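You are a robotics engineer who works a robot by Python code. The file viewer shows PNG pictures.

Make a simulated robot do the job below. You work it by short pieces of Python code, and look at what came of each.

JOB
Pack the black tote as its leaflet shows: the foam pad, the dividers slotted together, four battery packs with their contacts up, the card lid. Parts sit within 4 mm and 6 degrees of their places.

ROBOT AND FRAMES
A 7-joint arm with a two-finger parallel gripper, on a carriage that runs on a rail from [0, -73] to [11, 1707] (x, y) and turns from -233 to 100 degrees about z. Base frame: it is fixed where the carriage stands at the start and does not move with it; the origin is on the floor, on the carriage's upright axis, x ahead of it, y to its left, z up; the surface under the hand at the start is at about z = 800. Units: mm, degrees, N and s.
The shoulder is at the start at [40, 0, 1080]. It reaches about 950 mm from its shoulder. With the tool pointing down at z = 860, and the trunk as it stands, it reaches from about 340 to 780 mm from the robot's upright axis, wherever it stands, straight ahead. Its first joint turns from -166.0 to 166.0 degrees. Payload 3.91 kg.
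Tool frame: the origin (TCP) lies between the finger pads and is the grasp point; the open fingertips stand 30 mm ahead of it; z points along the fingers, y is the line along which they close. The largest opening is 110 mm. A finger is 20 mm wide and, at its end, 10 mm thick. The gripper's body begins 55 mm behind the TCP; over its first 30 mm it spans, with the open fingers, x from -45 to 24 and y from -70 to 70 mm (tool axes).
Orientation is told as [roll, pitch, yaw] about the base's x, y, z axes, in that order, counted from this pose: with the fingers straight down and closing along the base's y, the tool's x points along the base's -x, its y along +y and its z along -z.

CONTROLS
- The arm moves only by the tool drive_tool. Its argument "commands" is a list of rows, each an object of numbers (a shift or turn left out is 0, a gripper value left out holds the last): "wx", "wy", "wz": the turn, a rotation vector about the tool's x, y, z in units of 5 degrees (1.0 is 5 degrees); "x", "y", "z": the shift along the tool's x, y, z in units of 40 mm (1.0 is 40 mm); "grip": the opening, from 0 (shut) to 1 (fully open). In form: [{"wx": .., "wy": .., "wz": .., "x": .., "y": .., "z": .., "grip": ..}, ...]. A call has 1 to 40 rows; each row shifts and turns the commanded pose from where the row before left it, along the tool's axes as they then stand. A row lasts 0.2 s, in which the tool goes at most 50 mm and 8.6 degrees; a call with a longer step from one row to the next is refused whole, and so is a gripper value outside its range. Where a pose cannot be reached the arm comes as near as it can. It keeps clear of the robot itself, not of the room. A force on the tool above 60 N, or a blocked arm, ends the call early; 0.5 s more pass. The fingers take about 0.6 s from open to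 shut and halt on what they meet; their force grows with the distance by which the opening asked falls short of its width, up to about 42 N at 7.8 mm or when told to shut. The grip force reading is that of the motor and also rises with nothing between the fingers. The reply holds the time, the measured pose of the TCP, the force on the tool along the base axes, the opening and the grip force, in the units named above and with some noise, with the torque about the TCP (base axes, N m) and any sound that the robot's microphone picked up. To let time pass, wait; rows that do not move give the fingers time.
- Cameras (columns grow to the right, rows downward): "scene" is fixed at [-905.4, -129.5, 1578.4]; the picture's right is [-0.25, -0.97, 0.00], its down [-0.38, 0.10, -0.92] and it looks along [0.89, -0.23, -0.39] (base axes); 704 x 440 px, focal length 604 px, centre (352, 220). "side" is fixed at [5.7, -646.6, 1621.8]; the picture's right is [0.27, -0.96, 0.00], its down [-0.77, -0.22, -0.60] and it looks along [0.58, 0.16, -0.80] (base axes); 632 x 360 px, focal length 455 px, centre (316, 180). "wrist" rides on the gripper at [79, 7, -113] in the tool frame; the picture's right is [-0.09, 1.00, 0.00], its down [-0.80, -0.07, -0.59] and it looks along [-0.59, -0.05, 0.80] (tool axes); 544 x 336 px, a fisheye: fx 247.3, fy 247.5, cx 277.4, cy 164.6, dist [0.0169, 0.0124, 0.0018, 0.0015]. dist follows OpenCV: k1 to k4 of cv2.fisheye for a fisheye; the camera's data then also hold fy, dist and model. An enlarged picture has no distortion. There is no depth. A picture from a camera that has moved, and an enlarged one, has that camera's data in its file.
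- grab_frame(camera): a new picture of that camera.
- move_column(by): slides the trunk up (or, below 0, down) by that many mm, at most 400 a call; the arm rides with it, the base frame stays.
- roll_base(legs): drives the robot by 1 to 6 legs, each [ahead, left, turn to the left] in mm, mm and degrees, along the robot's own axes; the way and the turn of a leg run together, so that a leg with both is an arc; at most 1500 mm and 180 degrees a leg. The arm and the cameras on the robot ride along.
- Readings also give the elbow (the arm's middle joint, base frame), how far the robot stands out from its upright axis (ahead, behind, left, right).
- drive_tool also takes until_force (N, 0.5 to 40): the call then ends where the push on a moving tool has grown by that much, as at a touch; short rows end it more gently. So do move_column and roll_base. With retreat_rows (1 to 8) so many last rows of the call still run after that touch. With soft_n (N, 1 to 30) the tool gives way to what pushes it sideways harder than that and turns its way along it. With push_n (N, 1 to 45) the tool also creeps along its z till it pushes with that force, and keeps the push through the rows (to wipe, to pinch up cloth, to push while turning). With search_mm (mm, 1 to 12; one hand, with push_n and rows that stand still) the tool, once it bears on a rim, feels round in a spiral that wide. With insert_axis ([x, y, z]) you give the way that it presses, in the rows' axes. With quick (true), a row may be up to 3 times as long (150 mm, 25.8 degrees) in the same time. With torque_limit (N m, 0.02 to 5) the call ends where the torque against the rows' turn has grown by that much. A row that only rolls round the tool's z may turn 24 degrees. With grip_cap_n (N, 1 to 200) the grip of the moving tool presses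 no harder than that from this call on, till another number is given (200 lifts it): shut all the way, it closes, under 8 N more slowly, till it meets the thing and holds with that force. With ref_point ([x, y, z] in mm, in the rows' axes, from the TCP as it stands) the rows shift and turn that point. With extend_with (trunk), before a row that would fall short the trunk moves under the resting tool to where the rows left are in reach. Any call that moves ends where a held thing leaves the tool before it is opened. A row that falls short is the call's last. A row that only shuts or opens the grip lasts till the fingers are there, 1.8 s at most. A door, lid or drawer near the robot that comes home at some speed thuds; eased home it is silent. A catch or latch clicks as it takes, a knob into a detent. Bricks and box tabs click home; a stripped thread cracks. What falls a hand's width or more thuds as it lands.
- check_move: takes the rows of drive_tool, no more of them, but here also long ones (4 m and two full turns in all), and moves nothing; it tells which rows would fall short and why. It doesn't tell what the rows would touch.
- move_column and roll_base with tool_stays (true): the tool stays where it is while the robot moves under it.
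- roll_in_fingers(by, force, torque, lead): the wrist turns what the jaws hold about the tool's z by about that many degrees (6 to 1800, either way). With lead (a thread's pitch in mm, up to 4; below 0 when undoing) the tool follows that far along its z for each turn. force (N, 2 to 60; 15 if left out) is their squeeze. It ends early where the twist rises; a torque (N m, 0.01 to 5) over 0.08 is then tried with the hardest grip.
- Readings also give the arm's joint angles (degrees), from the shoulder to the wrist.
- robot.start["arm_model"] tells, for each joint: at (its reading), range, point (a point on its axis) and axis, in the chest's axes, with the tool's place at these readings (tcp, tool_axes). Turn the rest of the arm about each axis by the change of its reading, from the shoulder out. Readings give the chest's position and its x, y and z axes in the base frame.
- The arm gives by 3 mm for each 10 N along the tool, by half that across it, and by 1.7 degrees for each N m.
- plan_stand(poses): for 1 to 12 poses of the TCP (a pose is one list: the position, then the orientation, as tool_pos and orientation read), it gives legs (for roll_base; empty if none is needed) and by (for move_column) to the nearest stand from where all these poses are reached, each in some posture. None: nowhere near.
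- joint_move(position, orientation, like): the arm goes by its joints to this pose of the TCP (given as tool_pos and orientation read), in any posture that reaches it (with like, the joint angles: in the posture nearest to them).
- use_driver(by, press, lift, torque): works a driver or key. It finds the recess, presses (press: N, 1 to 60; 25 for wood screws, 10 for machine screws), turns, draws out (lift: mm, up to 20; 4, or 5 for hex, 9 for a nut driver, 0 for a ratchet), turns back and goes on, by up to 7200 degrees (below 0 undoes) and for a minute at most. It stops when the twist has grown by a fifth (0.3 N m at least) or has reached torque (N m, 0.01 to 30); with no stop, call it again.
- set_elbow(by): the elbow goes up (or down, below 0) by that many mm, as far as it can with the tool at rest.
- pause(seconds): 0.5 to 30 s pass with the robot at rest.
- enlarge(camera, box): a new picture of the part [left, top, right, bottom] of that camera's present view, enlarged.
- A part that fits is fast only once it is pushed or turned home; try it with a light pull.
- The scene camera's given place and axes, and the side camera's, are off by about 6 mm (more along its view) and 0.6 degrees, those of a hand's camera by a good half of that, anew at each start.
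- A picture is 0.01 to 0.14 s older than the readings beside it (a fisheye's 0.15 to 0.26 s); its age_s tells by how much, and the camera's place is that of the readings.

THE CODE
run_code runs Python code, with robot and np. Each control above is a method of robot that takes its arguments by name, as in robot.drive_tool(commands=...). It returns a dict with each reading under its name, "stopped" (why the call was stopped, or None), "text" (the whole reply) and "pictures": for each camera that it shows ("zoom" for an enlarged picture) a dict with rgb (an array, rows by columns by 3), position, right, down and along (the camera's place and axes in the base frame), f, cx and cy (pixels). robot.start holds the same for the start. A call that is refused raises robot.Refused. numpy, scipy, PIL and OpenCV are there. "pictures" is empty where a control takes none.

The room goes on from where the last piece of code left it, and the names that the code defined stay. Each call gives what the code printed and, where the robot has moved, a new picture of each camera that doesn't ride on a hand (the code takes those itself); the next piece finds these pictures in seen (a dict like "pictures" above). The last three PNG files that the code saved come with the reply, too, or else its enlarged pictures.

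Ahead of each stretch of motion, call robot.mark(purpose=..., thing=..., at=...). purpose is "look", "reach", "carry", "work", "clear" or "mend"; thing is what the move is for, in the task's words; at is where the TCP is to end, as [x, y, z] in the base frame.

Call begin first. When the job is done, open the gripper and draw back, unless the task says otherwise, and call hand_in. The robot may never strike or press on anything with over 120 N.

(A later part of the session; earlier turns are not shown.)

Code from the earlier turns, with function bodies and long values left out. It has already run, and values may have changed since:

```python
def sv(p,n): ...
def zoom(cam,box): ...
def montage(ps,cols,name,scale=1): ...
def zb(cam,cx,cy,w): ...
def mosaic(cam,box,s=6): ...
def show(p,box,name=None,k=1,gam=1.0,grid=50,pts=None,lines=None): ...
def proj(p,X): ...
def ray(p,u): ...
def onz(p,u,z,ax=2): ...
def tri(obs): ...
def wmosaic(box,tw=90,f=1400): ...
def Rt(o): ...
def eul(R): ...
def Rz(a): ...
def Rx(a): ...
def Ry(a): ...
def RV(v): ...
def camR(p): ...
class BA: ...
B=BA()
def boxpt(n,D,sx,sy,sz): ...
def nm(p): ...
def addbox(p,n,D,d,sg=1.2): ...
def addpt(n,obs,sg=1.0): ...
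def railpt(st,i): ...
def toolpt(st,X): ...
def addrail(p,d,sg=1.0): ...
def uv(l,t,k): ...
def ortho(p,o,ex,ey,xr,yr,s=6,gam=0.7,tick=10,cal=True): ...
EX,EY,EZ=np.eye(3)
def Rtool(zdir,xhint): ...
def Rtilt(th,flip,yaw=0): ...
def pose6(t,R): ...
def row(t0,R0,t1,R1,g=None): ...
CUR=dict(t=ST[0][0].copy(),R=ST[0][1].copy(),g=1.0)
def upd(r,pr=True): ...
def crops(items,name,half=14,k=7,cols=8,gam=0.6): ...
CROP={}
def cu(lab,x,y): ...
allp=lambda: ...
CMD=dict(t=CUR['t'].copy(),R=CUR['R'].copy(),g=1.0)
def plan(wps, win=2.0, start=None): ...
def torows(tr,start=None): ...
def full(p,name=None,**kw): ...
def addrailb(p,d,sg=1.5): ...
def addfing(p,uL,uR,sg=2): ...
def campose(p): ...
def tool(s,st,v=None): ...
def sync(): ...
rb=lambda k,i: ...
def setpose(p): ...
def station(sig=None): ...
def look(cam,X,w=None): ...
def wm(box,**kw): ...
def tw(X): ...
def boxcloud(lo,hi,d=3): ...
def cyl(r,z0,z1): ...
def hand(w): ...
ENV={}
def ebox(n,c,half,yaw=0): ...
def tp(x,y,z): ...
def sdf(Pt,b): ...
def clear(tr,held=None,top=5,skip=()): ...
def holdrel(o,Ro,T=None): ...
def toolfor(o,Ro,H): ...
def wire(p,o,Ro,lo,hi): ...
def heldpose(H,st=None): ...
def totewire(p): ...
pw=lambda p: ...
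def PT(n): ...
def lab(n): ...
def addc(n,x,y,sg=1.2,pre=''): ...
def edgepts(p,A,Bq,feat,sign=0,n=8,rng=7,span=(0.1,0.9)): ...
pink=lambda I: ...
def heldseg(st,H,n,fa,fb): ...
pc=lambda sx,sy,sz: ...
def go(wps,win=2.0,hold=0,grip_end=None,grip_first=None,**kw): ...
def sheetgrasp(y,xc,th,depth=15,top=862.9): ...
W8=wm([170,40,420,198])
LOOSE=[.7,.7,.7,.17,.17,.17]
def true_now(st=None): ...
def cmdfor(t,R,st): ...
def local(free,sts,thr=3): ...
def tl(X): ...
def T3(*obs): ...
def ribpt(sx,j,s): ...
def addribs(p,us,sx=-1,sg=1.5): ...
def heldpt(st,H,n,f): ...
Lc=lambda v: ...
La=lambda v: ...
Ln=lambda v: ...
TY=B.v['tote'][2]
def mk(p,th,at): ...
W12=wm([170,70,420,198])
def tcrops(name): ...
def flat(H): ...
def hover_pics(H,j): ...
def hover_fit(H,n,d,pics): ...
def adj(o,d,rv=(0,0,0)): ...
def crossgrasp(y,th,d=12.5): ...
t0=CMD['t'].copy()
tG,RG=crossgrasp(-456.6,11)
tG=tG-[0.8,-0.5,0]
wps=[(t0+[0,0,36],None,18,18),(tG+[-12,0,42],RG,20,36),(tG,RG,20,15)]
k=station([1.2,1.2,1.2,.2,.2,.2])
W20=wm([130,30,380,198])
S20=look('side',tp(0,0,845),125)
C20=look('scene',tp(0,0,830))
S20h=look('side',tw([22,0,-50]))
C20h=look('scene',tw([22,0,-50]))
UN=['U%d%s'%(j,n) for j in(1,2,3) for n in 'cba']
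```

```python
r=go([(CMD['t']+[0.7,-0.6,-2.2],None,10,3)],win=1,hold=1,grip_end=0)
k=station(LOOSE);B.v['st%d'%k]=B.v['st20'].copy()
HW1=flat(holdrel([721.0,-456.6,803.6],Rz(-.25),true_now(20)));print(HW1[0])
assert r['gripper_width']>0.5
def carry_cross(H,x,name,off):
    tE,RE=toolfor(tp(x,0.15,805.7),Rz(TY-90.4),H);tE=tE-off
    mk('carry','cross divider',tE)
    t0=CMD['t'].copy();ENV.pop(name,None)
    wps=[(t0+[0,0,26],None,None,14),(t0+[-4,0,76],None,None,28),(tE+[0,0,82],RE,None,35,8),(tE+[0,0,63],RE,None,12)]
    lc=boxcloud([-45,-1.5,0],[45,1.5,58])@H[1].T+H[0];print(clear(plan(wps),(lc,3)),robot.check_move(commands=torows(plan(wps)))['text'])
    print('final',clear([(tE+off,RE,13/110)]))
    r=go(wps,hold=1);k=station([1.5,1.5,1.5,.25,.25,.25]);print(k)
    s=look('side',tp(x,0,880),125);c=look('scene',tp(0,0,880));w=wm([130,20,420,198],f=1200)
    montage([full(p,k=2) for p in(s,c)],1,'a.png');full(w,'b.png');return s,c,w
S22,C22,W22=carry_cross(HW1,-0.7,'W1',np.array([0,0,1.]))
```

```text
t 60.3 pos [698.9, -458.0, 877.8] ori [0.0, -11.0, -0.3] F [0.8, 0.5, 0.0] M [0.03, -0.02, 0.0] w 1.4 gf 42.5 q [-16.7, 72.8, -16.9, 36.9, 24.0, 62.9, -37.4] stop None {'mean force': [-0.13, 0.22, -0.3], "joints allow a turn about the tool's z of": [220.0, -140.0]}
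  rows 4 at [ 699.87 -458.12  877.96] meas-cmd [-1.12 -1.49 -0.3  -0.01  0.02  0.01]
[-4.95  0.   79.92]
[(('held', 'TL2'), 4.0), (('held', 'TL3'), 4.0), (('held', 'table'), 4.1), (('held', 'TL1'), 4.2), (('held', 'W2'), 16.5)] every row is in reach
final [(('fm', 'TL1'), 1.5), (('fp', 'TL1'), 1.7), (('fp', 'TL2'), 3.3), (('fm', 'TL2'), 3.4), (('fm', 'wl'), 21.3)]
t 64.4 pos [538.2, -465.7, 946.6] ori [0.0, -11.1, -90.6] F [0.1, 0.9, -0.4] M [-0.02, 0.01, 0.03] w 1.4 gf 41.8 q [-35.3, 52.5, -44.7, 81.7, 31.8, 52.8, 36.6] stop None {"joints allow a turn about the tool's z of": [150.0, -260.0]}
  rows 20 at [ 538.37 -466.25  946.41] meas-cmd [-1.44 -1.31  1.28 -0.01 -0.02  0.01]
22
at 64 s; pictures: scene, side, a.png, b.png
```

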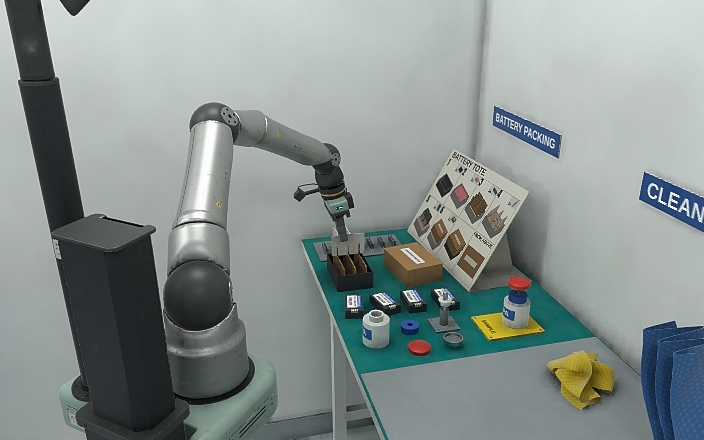

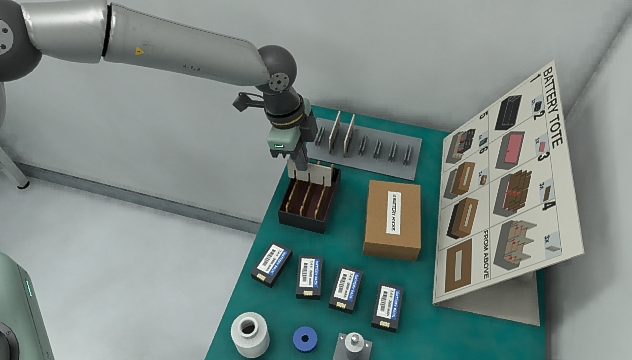

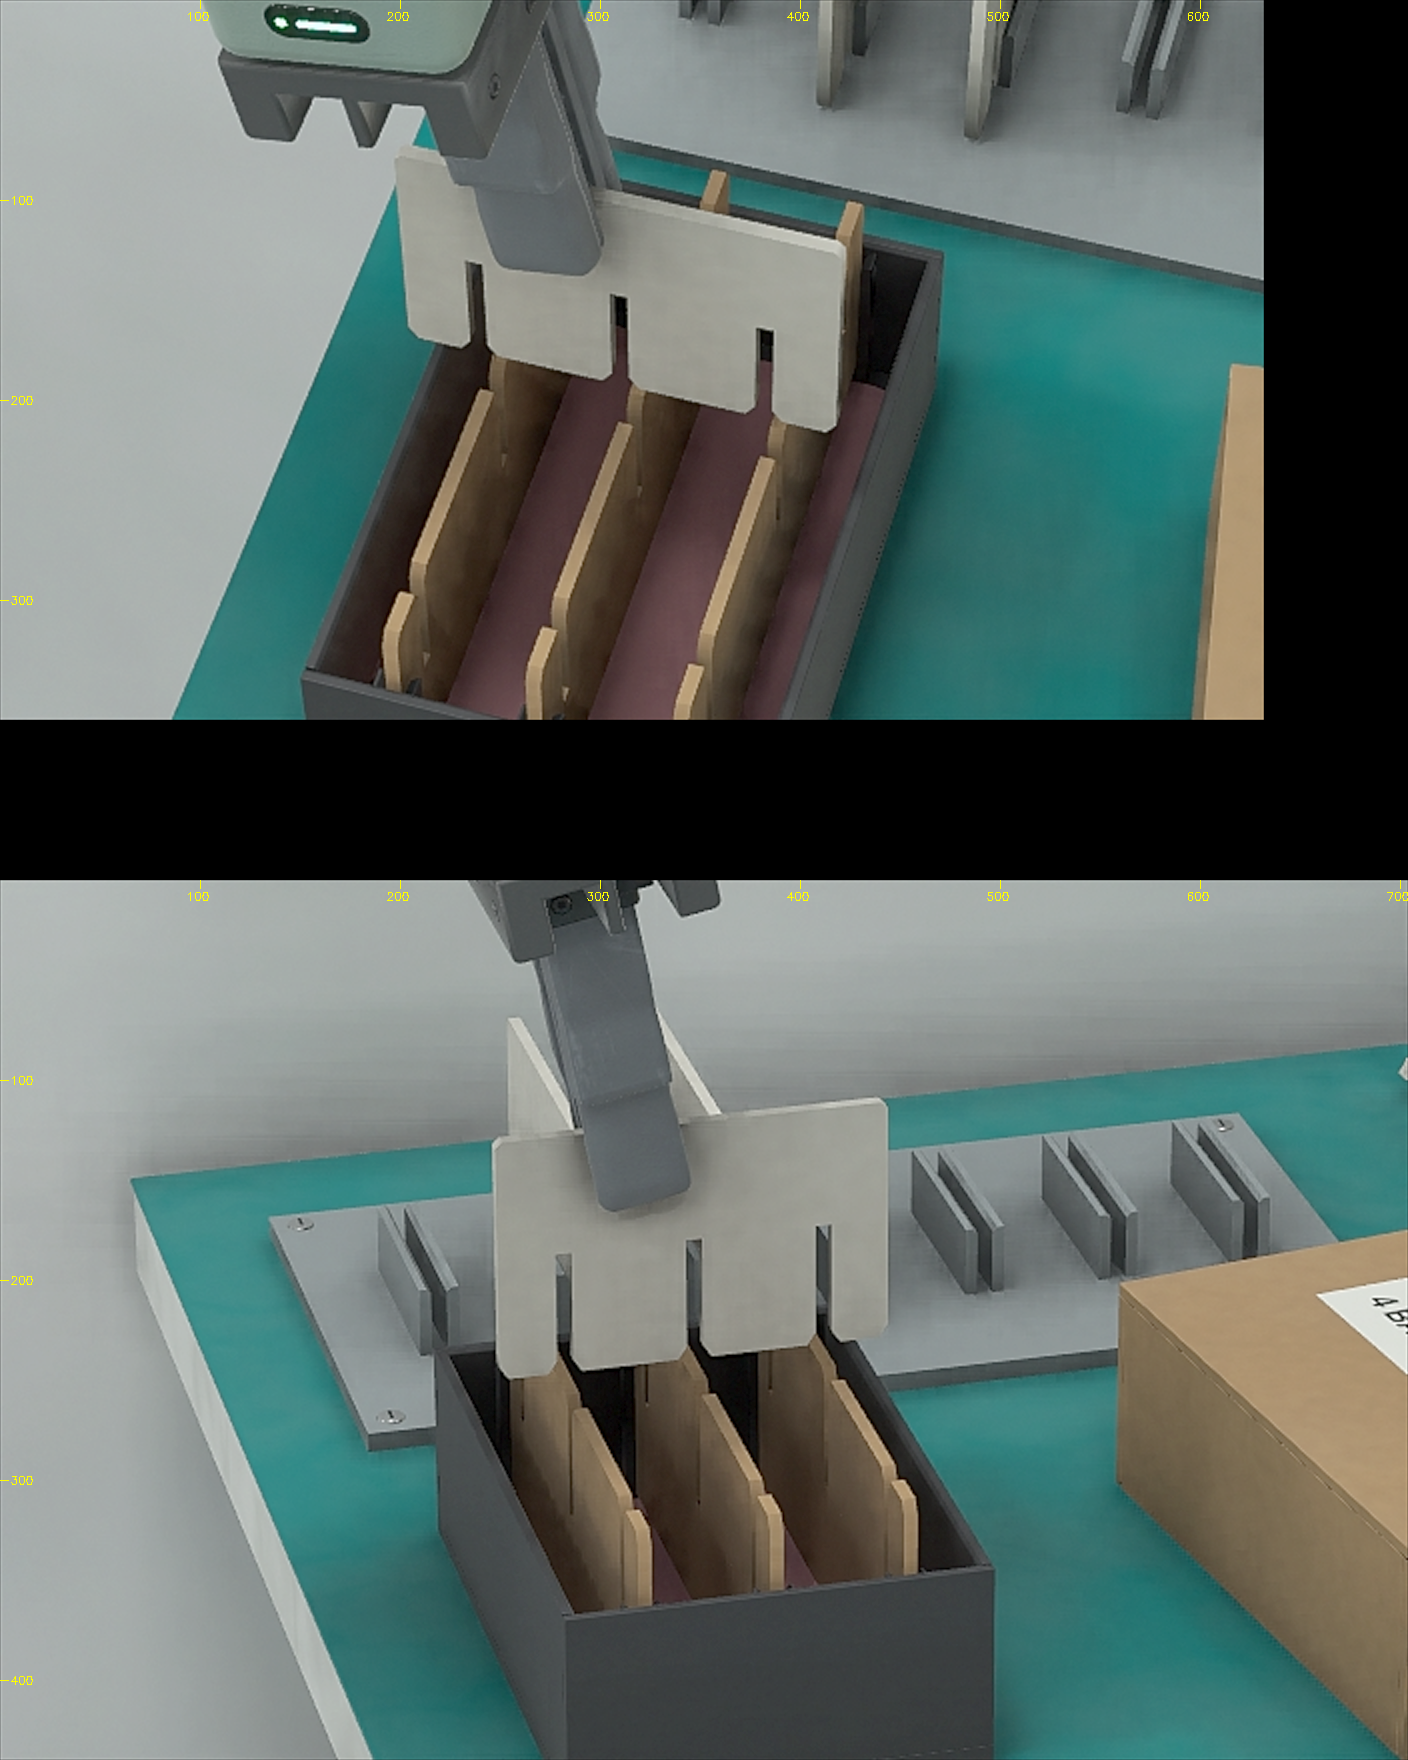

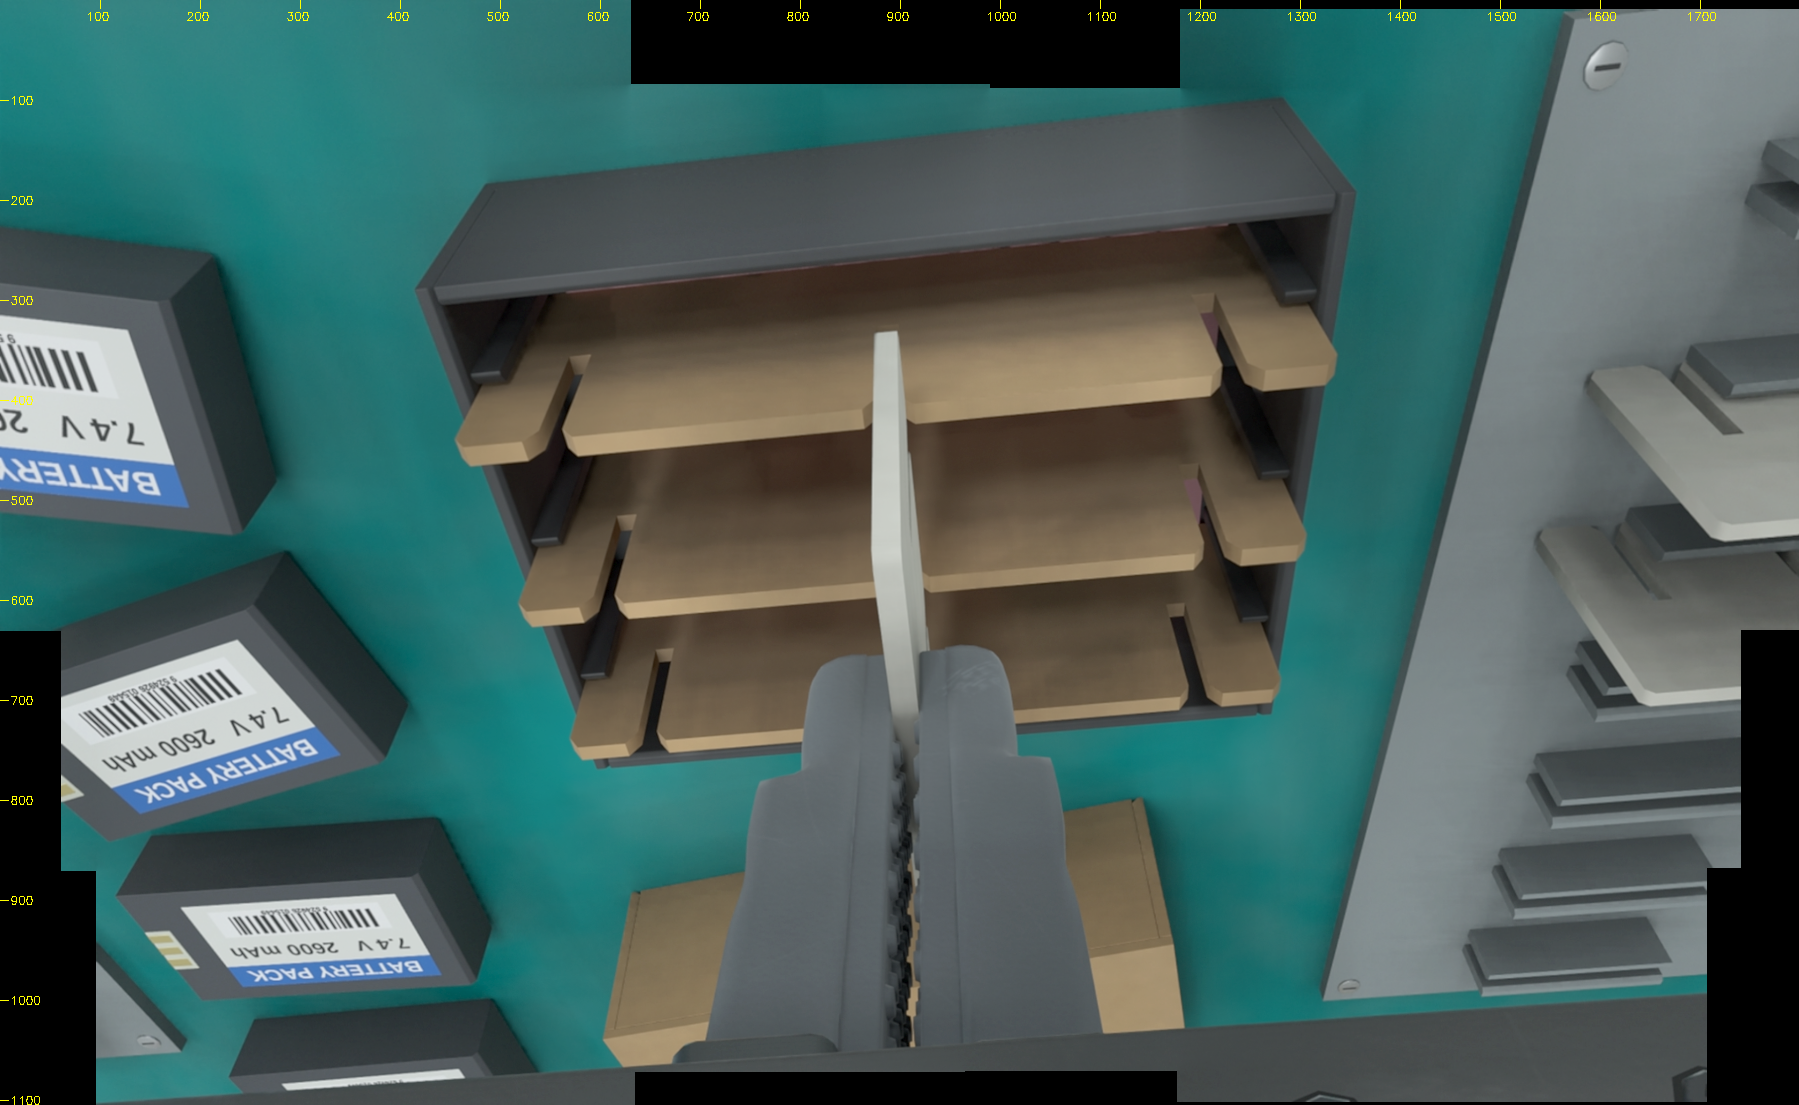

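```python
def cross_crops(H,pics):
    s,c,w=pics;o,Ro=heldpose(H)
    it=[('w'+n,w,PT(n)) for n in('U1c','U2c','U3c','U1a','U2a','U3a','U1b','U2b','U3b')]+[('wn',w,o+Ro@[-44,0,0])]
    it+=[('%s%d'%(q,i),p,o+Ro@[(i-1)*30,-1.5,29]) for q,p in(('s',s),('c',c)) for i in range(3)]
    crops(it,'a.png',half=24,k=5,cols=6)
cross_crops(HW1,(S22,C22,W22))
```

```text
at 64 s; pictures: a.png
```

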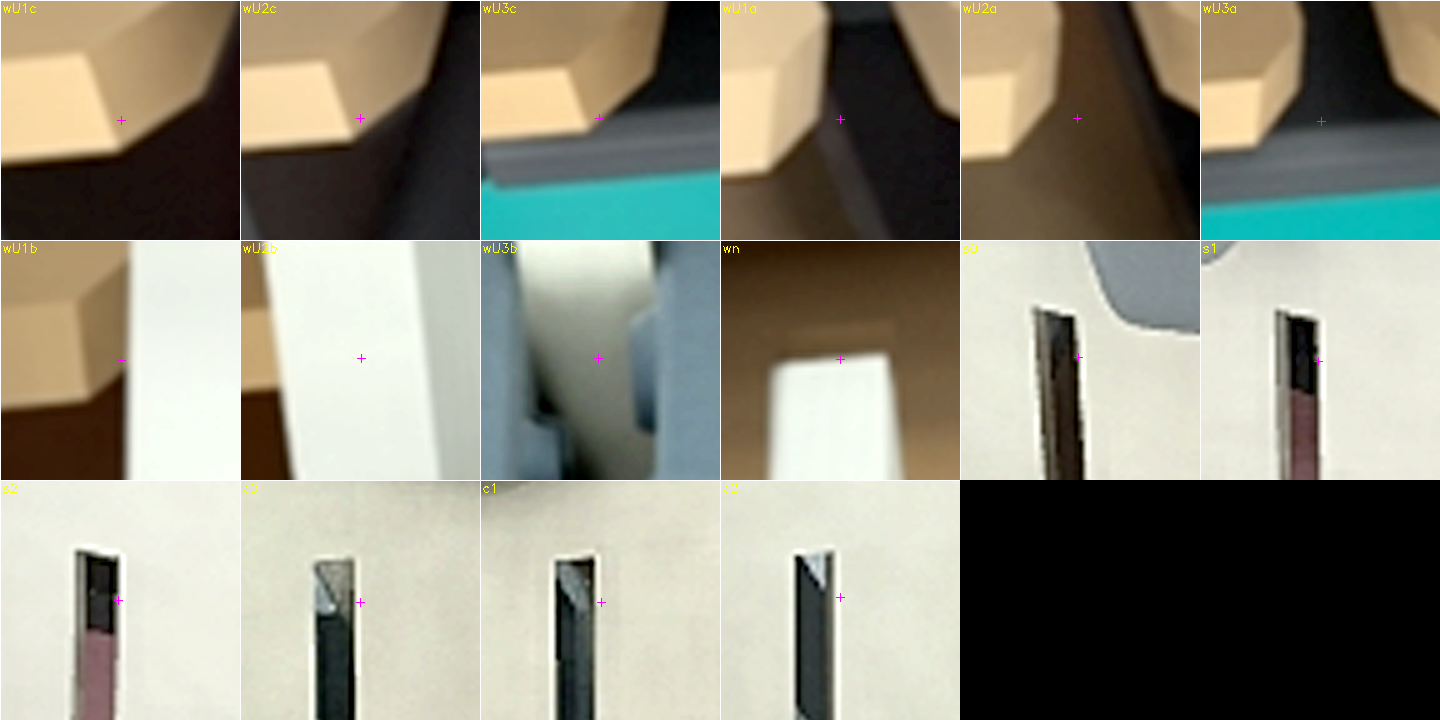

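```python
B.par('WD',[29,44],[.5,1.5])
def cross_fit(H,n,d,extra=()):
    k=CUR['st'];B.par(n,np.zeros(6),[.6,.3,.6,.3,.2,.3]);B.pr['st%d'%k]=(B.v['st%d'%k].copy(),np.array([3,3,3,.35,.35,.35]))
    for key,u in d.items():
        if key[1]=='U': addc(key[1:],*u,1.0,pre='w')
        else:
            f=(lambda v:[-v['WD'][1],0,0]) if key=='wn' else (lambda v,i=int(key[1]):[(i-1)*30,-1.5,v['WD'][0]])
            B.obs[(nm(CROP[key][0]),'X',key)]=(CROP[key][0],heldpt(k,H,n,f),np.array(cu(key,*u)),1.0 if key=='wn' else .6)
    local(['st%d'%k,n]+list(extra),[k],thr=2)
    out=[tl(heldpt(k,H,n,lambda v:X)(B.v)) for X in([-30,0,0],[0,0,0],[30,0,0],[0,0,58])]
    for o in out: print(o)
    return out
o=cross_fit(HW1,'hw1',{'wU1c':(101,102),'wU2c':(339,101),'wU3c':(579,99),'wU1a':(771,120),'wU2a':(1011,114),'wU3a':(1259,113),'wU1b':(82,350),'wn':(830,359),'s0':(1055,311),'s1':(1297,314),'s2':(98,553),'c0':(334,560),'c1':(576,558),'c2':(815,553)},['WD'])
for i in range(3): print(T3(*[(CROP[q+str(i)][0],B.obs[(nm(CROP[q+str(i)][0]),'X',q+str(i))][2]) for q in 'sc']))
```

```text
cost 8.026783526514356 n 42
st22 [ 1.37  0.72  2.89  0.29 -0.05  0.24] +- [0.31 0.29 0.25 0.2  0.17 0.1 ]
hw1 [-1.04 -0.2   0.7   0.08 -0.11  0.06] +- [0.2  0.16 0.46 0.28 0.19 0.2 ]
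WD [29.42 43.27] +- [0.44 0.28]
[  0.67  32.36 871.27]
[  0.62   2.36 871.17]
[  0.57 -27.64 871.07]
[  0.5    2.17 929.17]
[ -0.91  32.35 900.64   0.02]
[ -1.18   2.29 900.84   0.03]
[ -1.32 -27.74 900.84   0.05]
at 64 s; pictures: none, as the robot has not moved
```

```python
t1,R1=adj(tp(0.6,2.3,871),[-1.3,-2.15,-3.5],(-0.19,0.1,-0.35))
r=go([(t1,R1,None,2.5),(t1+[0,0,-57],None,None,5),(t1+[0,0,-62.3],None,None,2.5)],win=1.5,hold=3,until_force=6)
k=station(LOOSE)
montage([full(p) for p in(look('side',tp(0,0,850),120),look('scene',tp(0,0,850)),look('wrist',tw([30,0,10]),200))],2,'a.png')
```

```text
t 68.6 pos [537.2, -469.3, 879.0] ori [0.0, -11.2, -91.0] F [0.1, -0.9, 2.5] M [0.02, -0.01, 0.03] w 1.4 gf 42.4 q [-33.1, 57.7, -41.0, 82.4, 34.2, 46.6, 36.1] stop None {'mean force': [0.22, 0.13, 1.94], "joints allow a turn about the tool's z of": [150.0, -260.0]}
  rows 20 at [ 536.82 -469.32  879.31] meas-cmd [-1.93 -2.48  0.04  0.29 -0.12 -0.09]
at 69 s; pictures: scene, side, a.png
```

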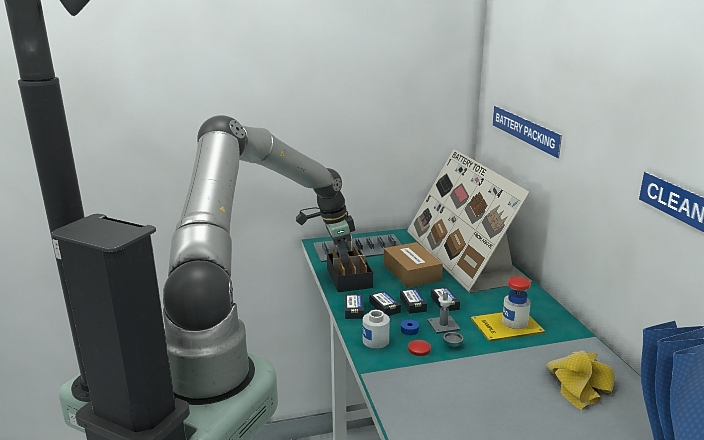

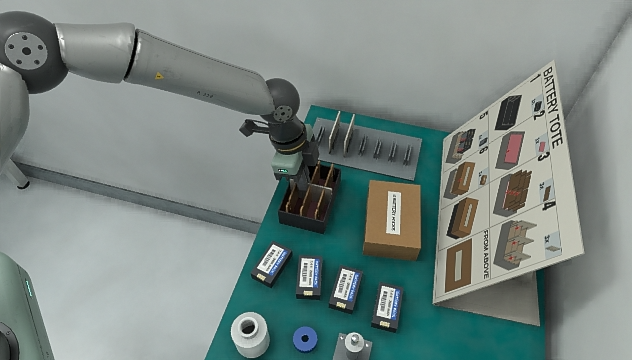

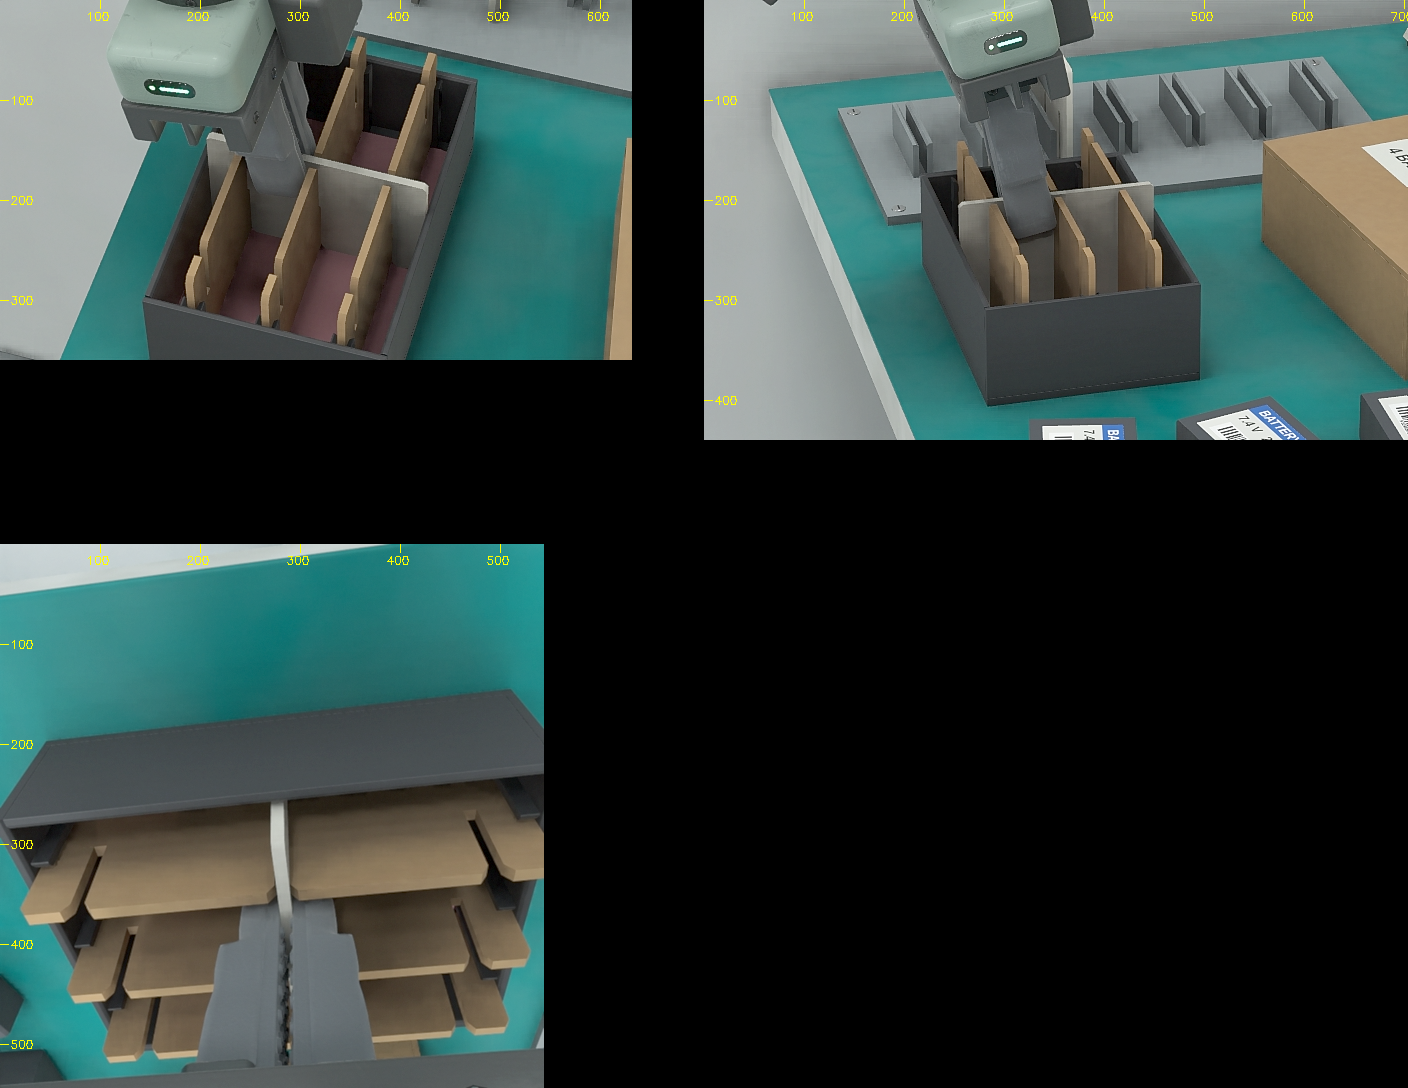

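```python
ebox('TW1',tp(-0.7,0,834.7),[1.5,45,29],TY)
def next_cross(y,th,off):
    t0=CMD['t'].copy()
    tG,RG=crossgrasp(y,th);tG=tG+[0.5,0,0]-off
    mk('clear','cross divider',t0+[0,0,30])
    r=go([],grip_first=13)
    mk('reach','cross divider',tG)
    wps=[(t0+[0,0,36],None,16,16),(tG+[-10,0,42],RG,20,36,8),(tG,RG,20,15)]
    print(clear(plan(wps)),robot.check_move(commands=torows(plan(wps)))['text'])
    r=go(wps,hold=1);k=station([2,2,2,.25,.25,.25]);print(k);B.v['st%d'%k][:3]=off
    w=wm([130,30,400,198]);full(w,'b.png',k=.7)
    s=look('side',tw([22,0,-50]));c=look('scene',tw([22,0,-50]))
    crops([('w'+n,w,PT(n)) for n in('w2n','w2f','w3n','w3f','scr','scr2','tab')]+[('Sr%d'%i,s,railpt(k,i)(B.v)) for i in (0,1,3)]+[('Cr%d'%i,c,railpt(k,i)(B.v)) for i in (0,3)],'a.png',half=24,k=5,cols=6)
    return s,c,w
S24,C24,W24=next_cross(-491.7,15,np.array([0,-0.3,2.0]))
```

```text
t 69.2 pos [537.5, -469.3, 879.2] ori [-0.1, -11.2, -91.0] F [0.8, -0.1, -0.5] M [0.05, 0.02, 0.02] w 12.8 gf 0.0 q [-33.3, 57.7, -41.1, 82.5, 34.1, 46.4, 36.2] stop None {'mean force': [-0.04, -0.07, 1.16], "joints allow a turn about the tool's z of": [150.0, -260.0]}
  rows 1 at [ 537.06 -469.1   879.41] meas-cmd [-1.69 -2.27  0.14  0.12 -0.11 -0.15]
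[(('fp', 'TL2'), 1.2), (('fm', 'TL2'), 1.5), (('fm', 'TL1'), 3.4), (('fp', 'TL1'), 3.7), (('fp', 'TW1'), 4.0)] every row is in reach
t 73.5 pos [699.2, -492.3, 876.0] ori [0.0, -14.9, -0.1] F [0.7, 0.3, 0.2] M [0.02, -0.02, 0.01] w 18.5 gf 0.1 q [-12.1, 75.0, -12.8, 32.3, 22.7, 61.8, -39.8] stop None {"joints allow a turn about the tool's z of": [220.0, -140.0]}
  rows 20 at [ 699.52 -492.1   877.08] meas-cmd [-0.49 -0.78 -1.59 -0.02  0.13  0.1 ]
24
at 74 s; pictures: scene, side, b.png, a.png
```

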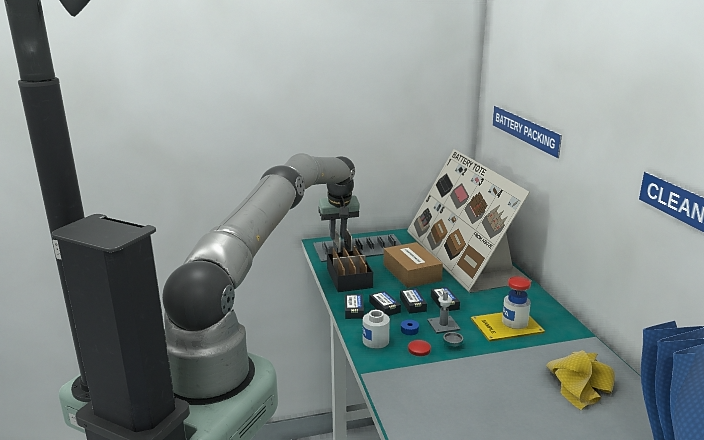

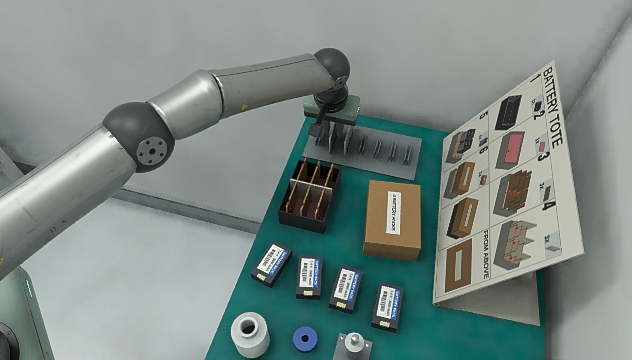

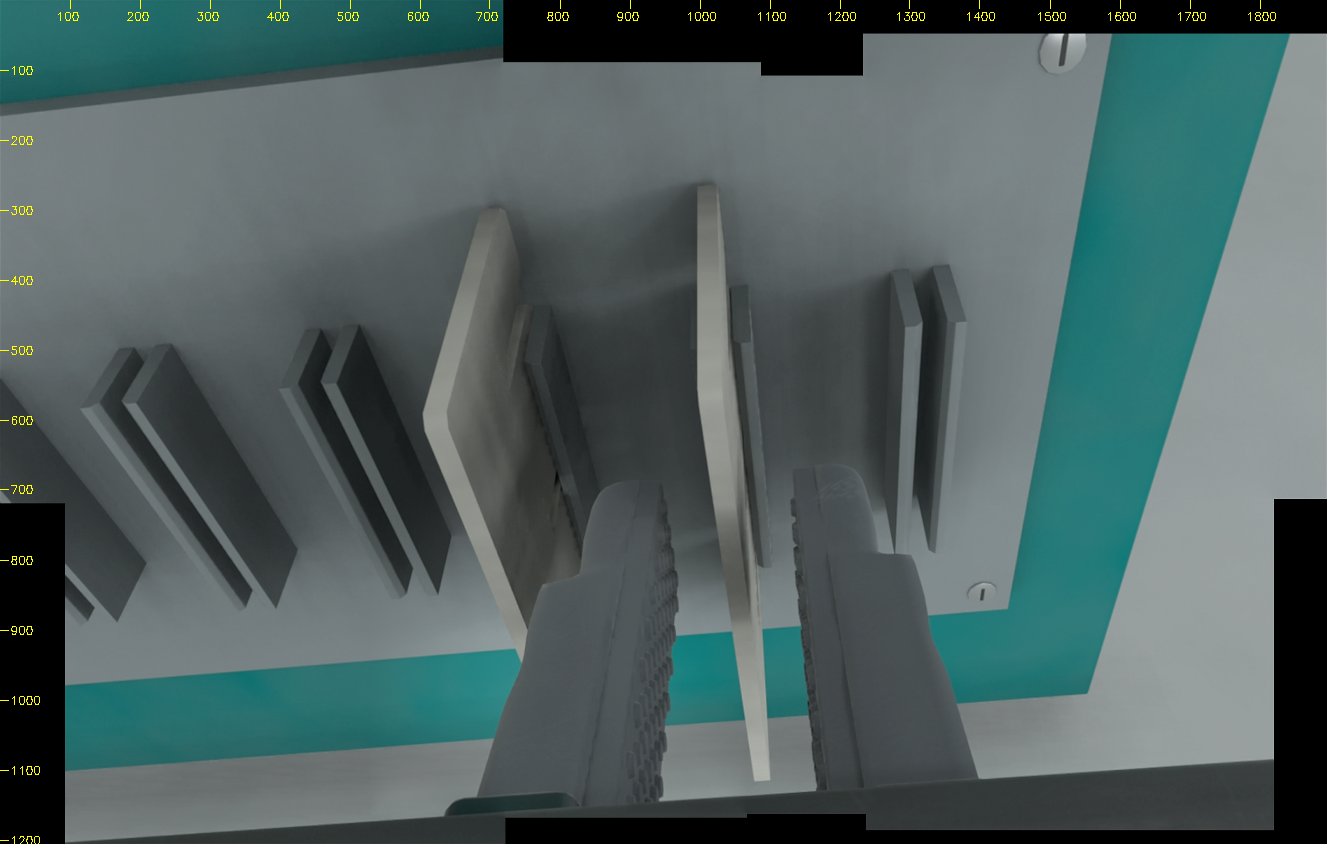

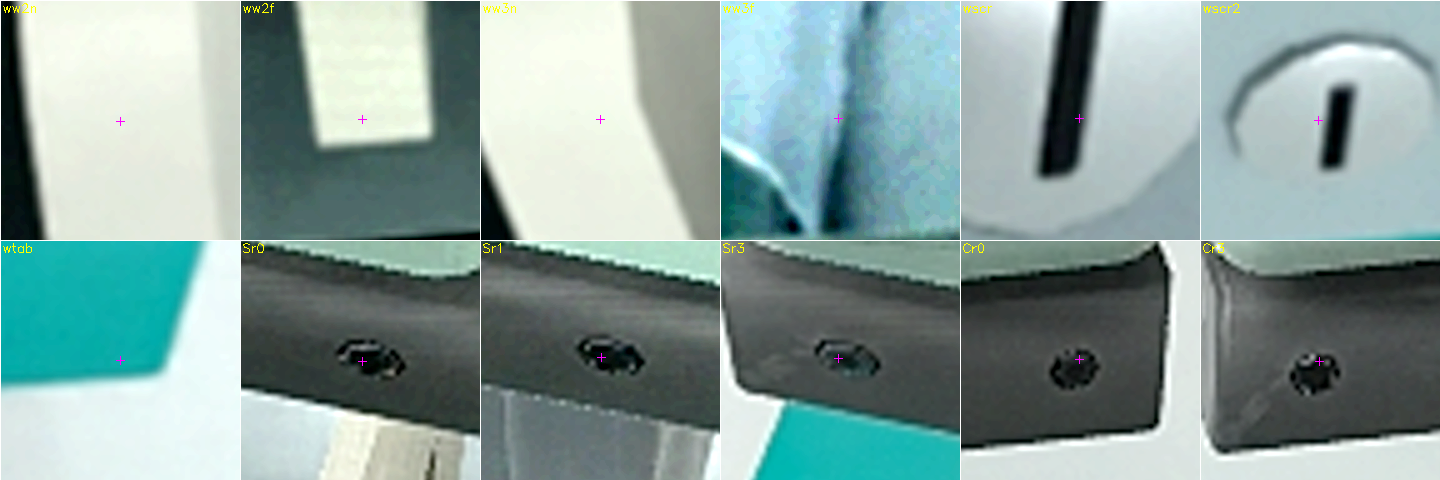

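```python
for n,u in {'w2f':(376,143),'w3n':(553,104),'scr2':(1337,127),'tab':(163,374)}.items(): addc(n,*u,1.5,pre='w')
addrail(S24,{0:cu('Sr0',370,357),1:cu('Sr1',611,355),3:cu('Sr3',848,358)});addrail(C24,{0:cu('Cr0',1074,369),3:cu('Cr3',1315,373)})
local(['st24'],[24]);tip=tw([0,0,30])+B.v['st24'][:3];print(tip)
dy=-491.7-tip[1];print(dy);assert abs(dy)<2
r=go([(CMD['t']+[0,dy,0],None,10,3)] if abs(dy)>0.5 else [],win=1,grip_end=0)
k=station(LOOSE)
HW2=flat(holdrel([720.6,-491.7,803.8],Rz(-.25),true_now(24)));print(HW2[0])
assert r['gripper_width']>0.5
off=np.array([1.2,0.3,1.8])
S26,C26,W26=carry_cross(HW2,51.65,'W2',off);B.v['st26'][:3]=off
cross_crops(HW2,(S26,C26,W26))
```

```text
cost 2.96221621660349 n 24
st24 [ 1.99 -0.46  0.04  0.    0.12 -0.14] +- [0.22 0.1  0.23 0.1  0.09 0.09]
[ 709.76 -491.82  849.73]
0.11517207806906526
t 74.1 pos [698.6, -492.2, 878.5] ori [-0.1, -14.9, -0.1] F [0.5, 0.6, 0.5] M [-0.02, -0.01, -0.03] w 1.7 gf 40.9 q [-12.1, 74.9, -12.8, 32.3, 22.7, 61.8, -39.8] stop None {'mean force': [-0.2, -0.28, -0.09], "joints allow a turn about the tool's z of": [220.0, -140.0]}
  rows 1 at [ 699.09 -492.4   878.17] meas-cmd [-0.92 -1.08 -0.5   0.    0.03  0.14]
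[ 1.25  0.   77.17]
[(('held', 'TL2'), 3.2), (('held', 'TL3'), 3.2), (('held', 'TL1'), 3.4), (('held', 'table'), 7.2), (('fm', 'W3'), 18.4)] every row is in reach
final [(('fp', 'TL2'), -0.2), (('fm', 'TL2'), -0.1), (('fp', 'wf'), 1.0), (('fm', 'TL1'), 3.7), (('fp', 'TL1'), 3.9)]
t 78.4 pos [589.9, -467.6, 941.9] ori [-0.1, -15.0, -90.6] F [-0.5, -0.8, 0.2] M [-0.01, -0.01, -0.01] w 1.7 gf 41.8 q [-35.1, 58.1, -44.1, 70.7, 28.8, 55.1, 44.2] stop None {"joints allow a turn about the tool's z of": [140.0, -260.0]}
  rows 20 at [ 590.07 -467.7   941.32] meas-cmd [-0.87 -0.45 -0.49 -0.14  0.08  0.08]
26
at 78 s; pictures: scene, side, b.png, a.png
```

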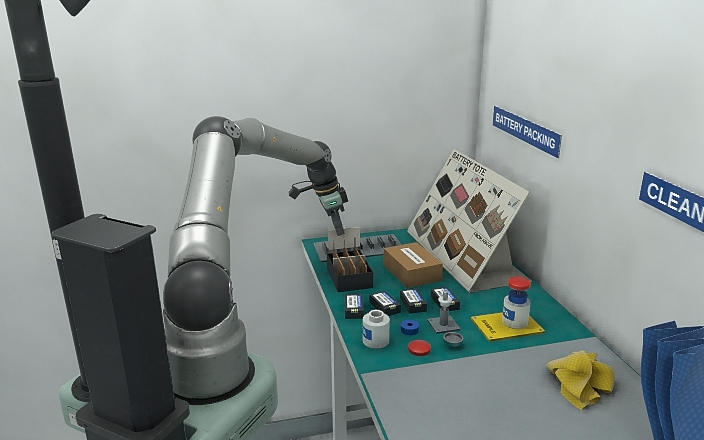

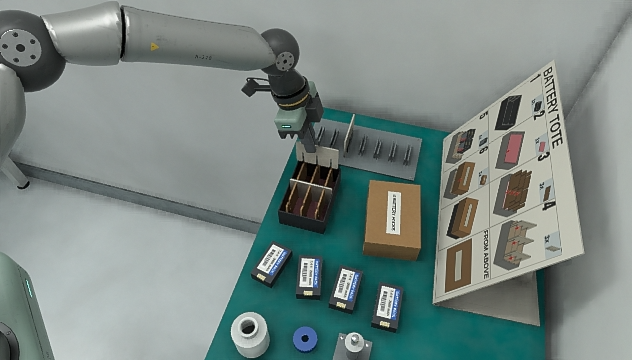

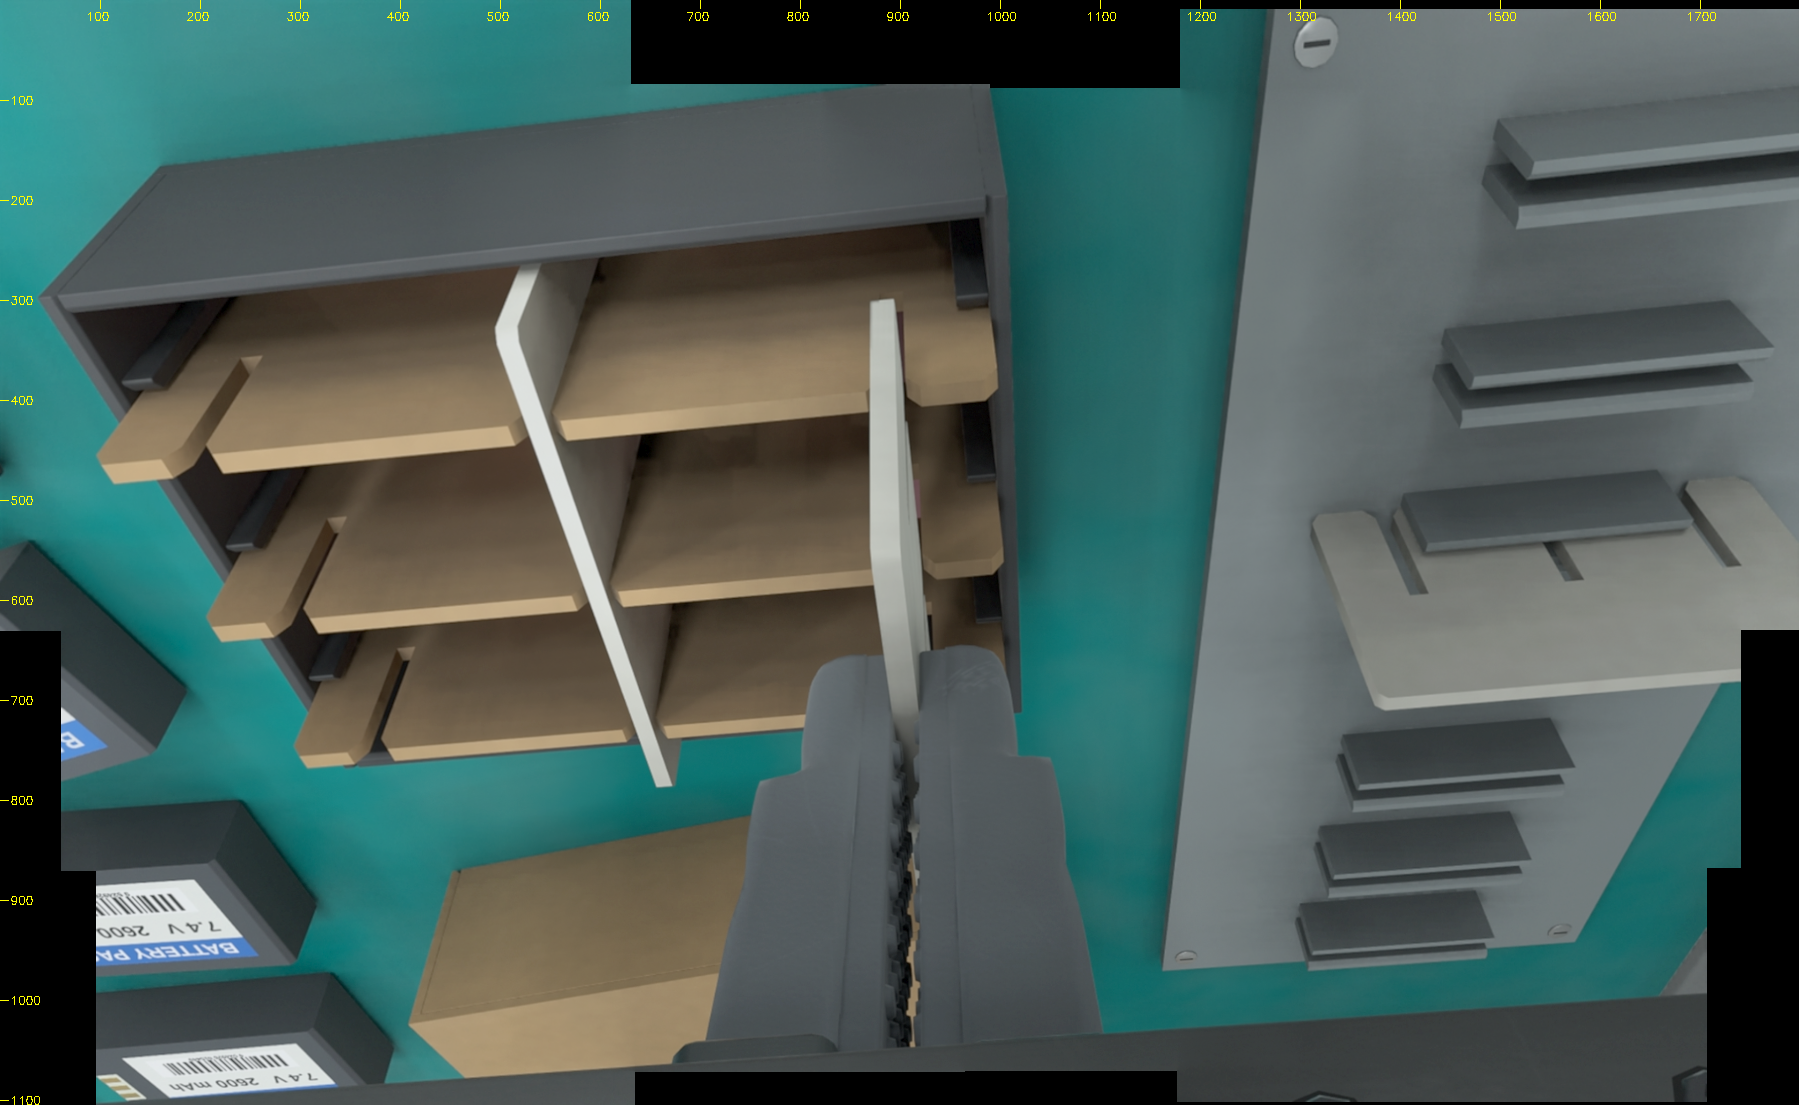

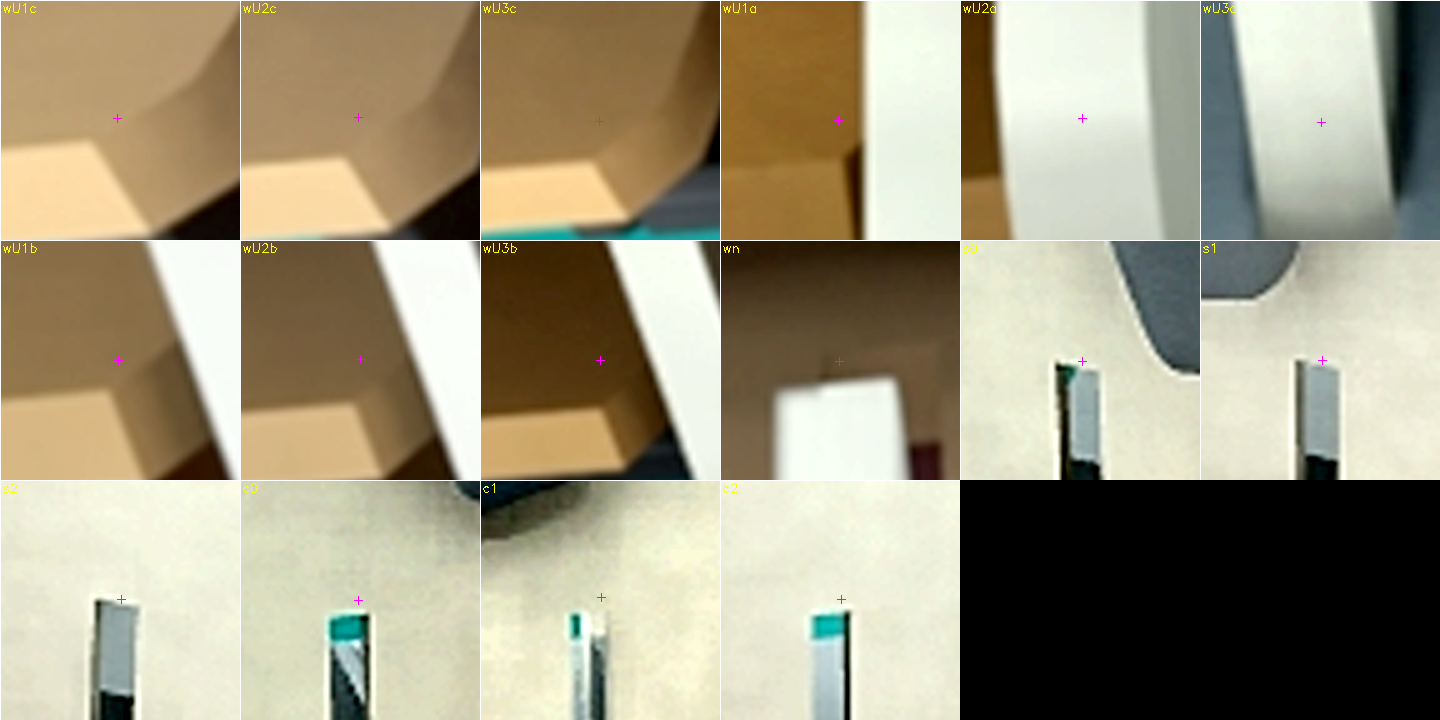

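```python
o=cross_fit(HW2,'hw2',{'wU1c':(122,187),'wU2c':(368,194),'wU3c':(612,191),'wU1b':(127,434),'wU2b':(368,438),'wU3b':(613,438),'wU1a':(846,202),'wn':(835,384),'s0':(1078,367),'s1':(1318,364),'s2':(118,603),'c0':(349,616),'c1':(589,613),'c2':(830,613)})
t,R=B.tool(26)
for X in([10,0,30],[-10,0,30],[10,0,17]): print(tl(t+R@X)-o[1]+[51.65,0.15,805.7])
im=ortho(C26,tp(51.65-11.5,0,0),EY,EZ,(-10,45),(945,900),s=14,tick=5);im2=ortho(C26,tp(51.65-2,0,0),EY,EZ,(-10,45),(945,900),s=14,tick=5);montage([im,im2],2,'a.png')
```

```text
cost 16.270338347706627 n 40
st26 [ 1.57  0.52 -0.71  0.57  0.36 -0.22] +- [0.25 0.28 0.41 0.19 0.18 0.09]
hw2 [-0.16  0.43  0.47 -0.51 -0.07  0.67] +- [0.22 0.19 0.4  0.35 0.18 0.25]
[ 51.9   31.33 866.73]
[ 51.93   1.34 866.45]
[ 51.95 -28.66 866.18]
[ 52.8    0.81 924.44]
[ 51.7   20.12 848.78]
[ 51.53   0.74 853.72]
[ 51.82  23.32 861.38]
at 78 s; pictures: a.png
```

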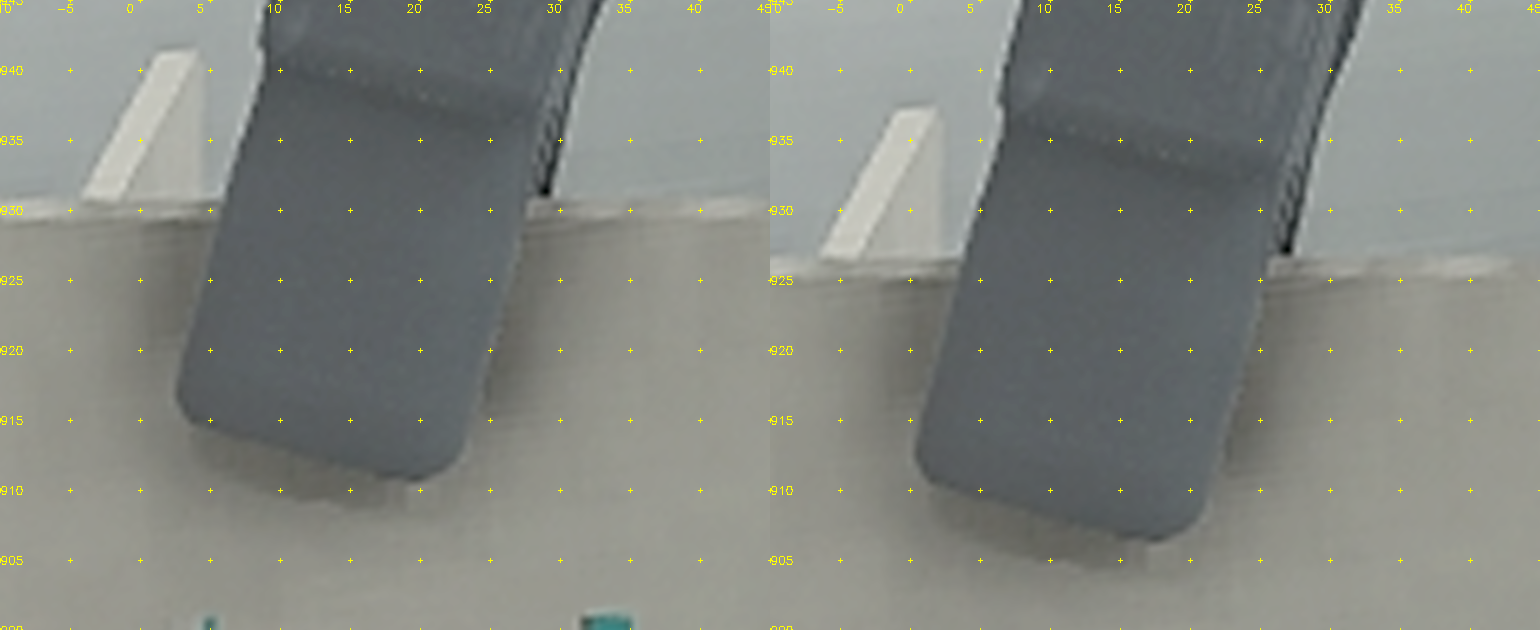

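```python
S26b=look('side',tp(0,0,855),110)
crops([('s'+n,S26b,PT(n)) for n in UN]+[('c'+n,C26,PT(n)) for n in UN]+[('S'+n,S26b,PT(('tote',n))) for n in('fr','nl','nr')]+[('C'+n,C26,PT(('tote',n))) for n in('fl','fr','nl','nr')],'a.png',half=10,k=8,cols=9)
for i in range(3): print(T3(*[(CROP[q+str(i)][0],B.obs[(nm(CROP[q+str(i)][0]),'X',q+str(i))][2]) for q in 'sc']))
```

```text
[ 51.3   30.93 895.8    0.03]
[ 51.44   1.02 895.6    0.11]
[ 51.16 -29.12 895.79   0.18]
at 78 s; pictures: a.png
```

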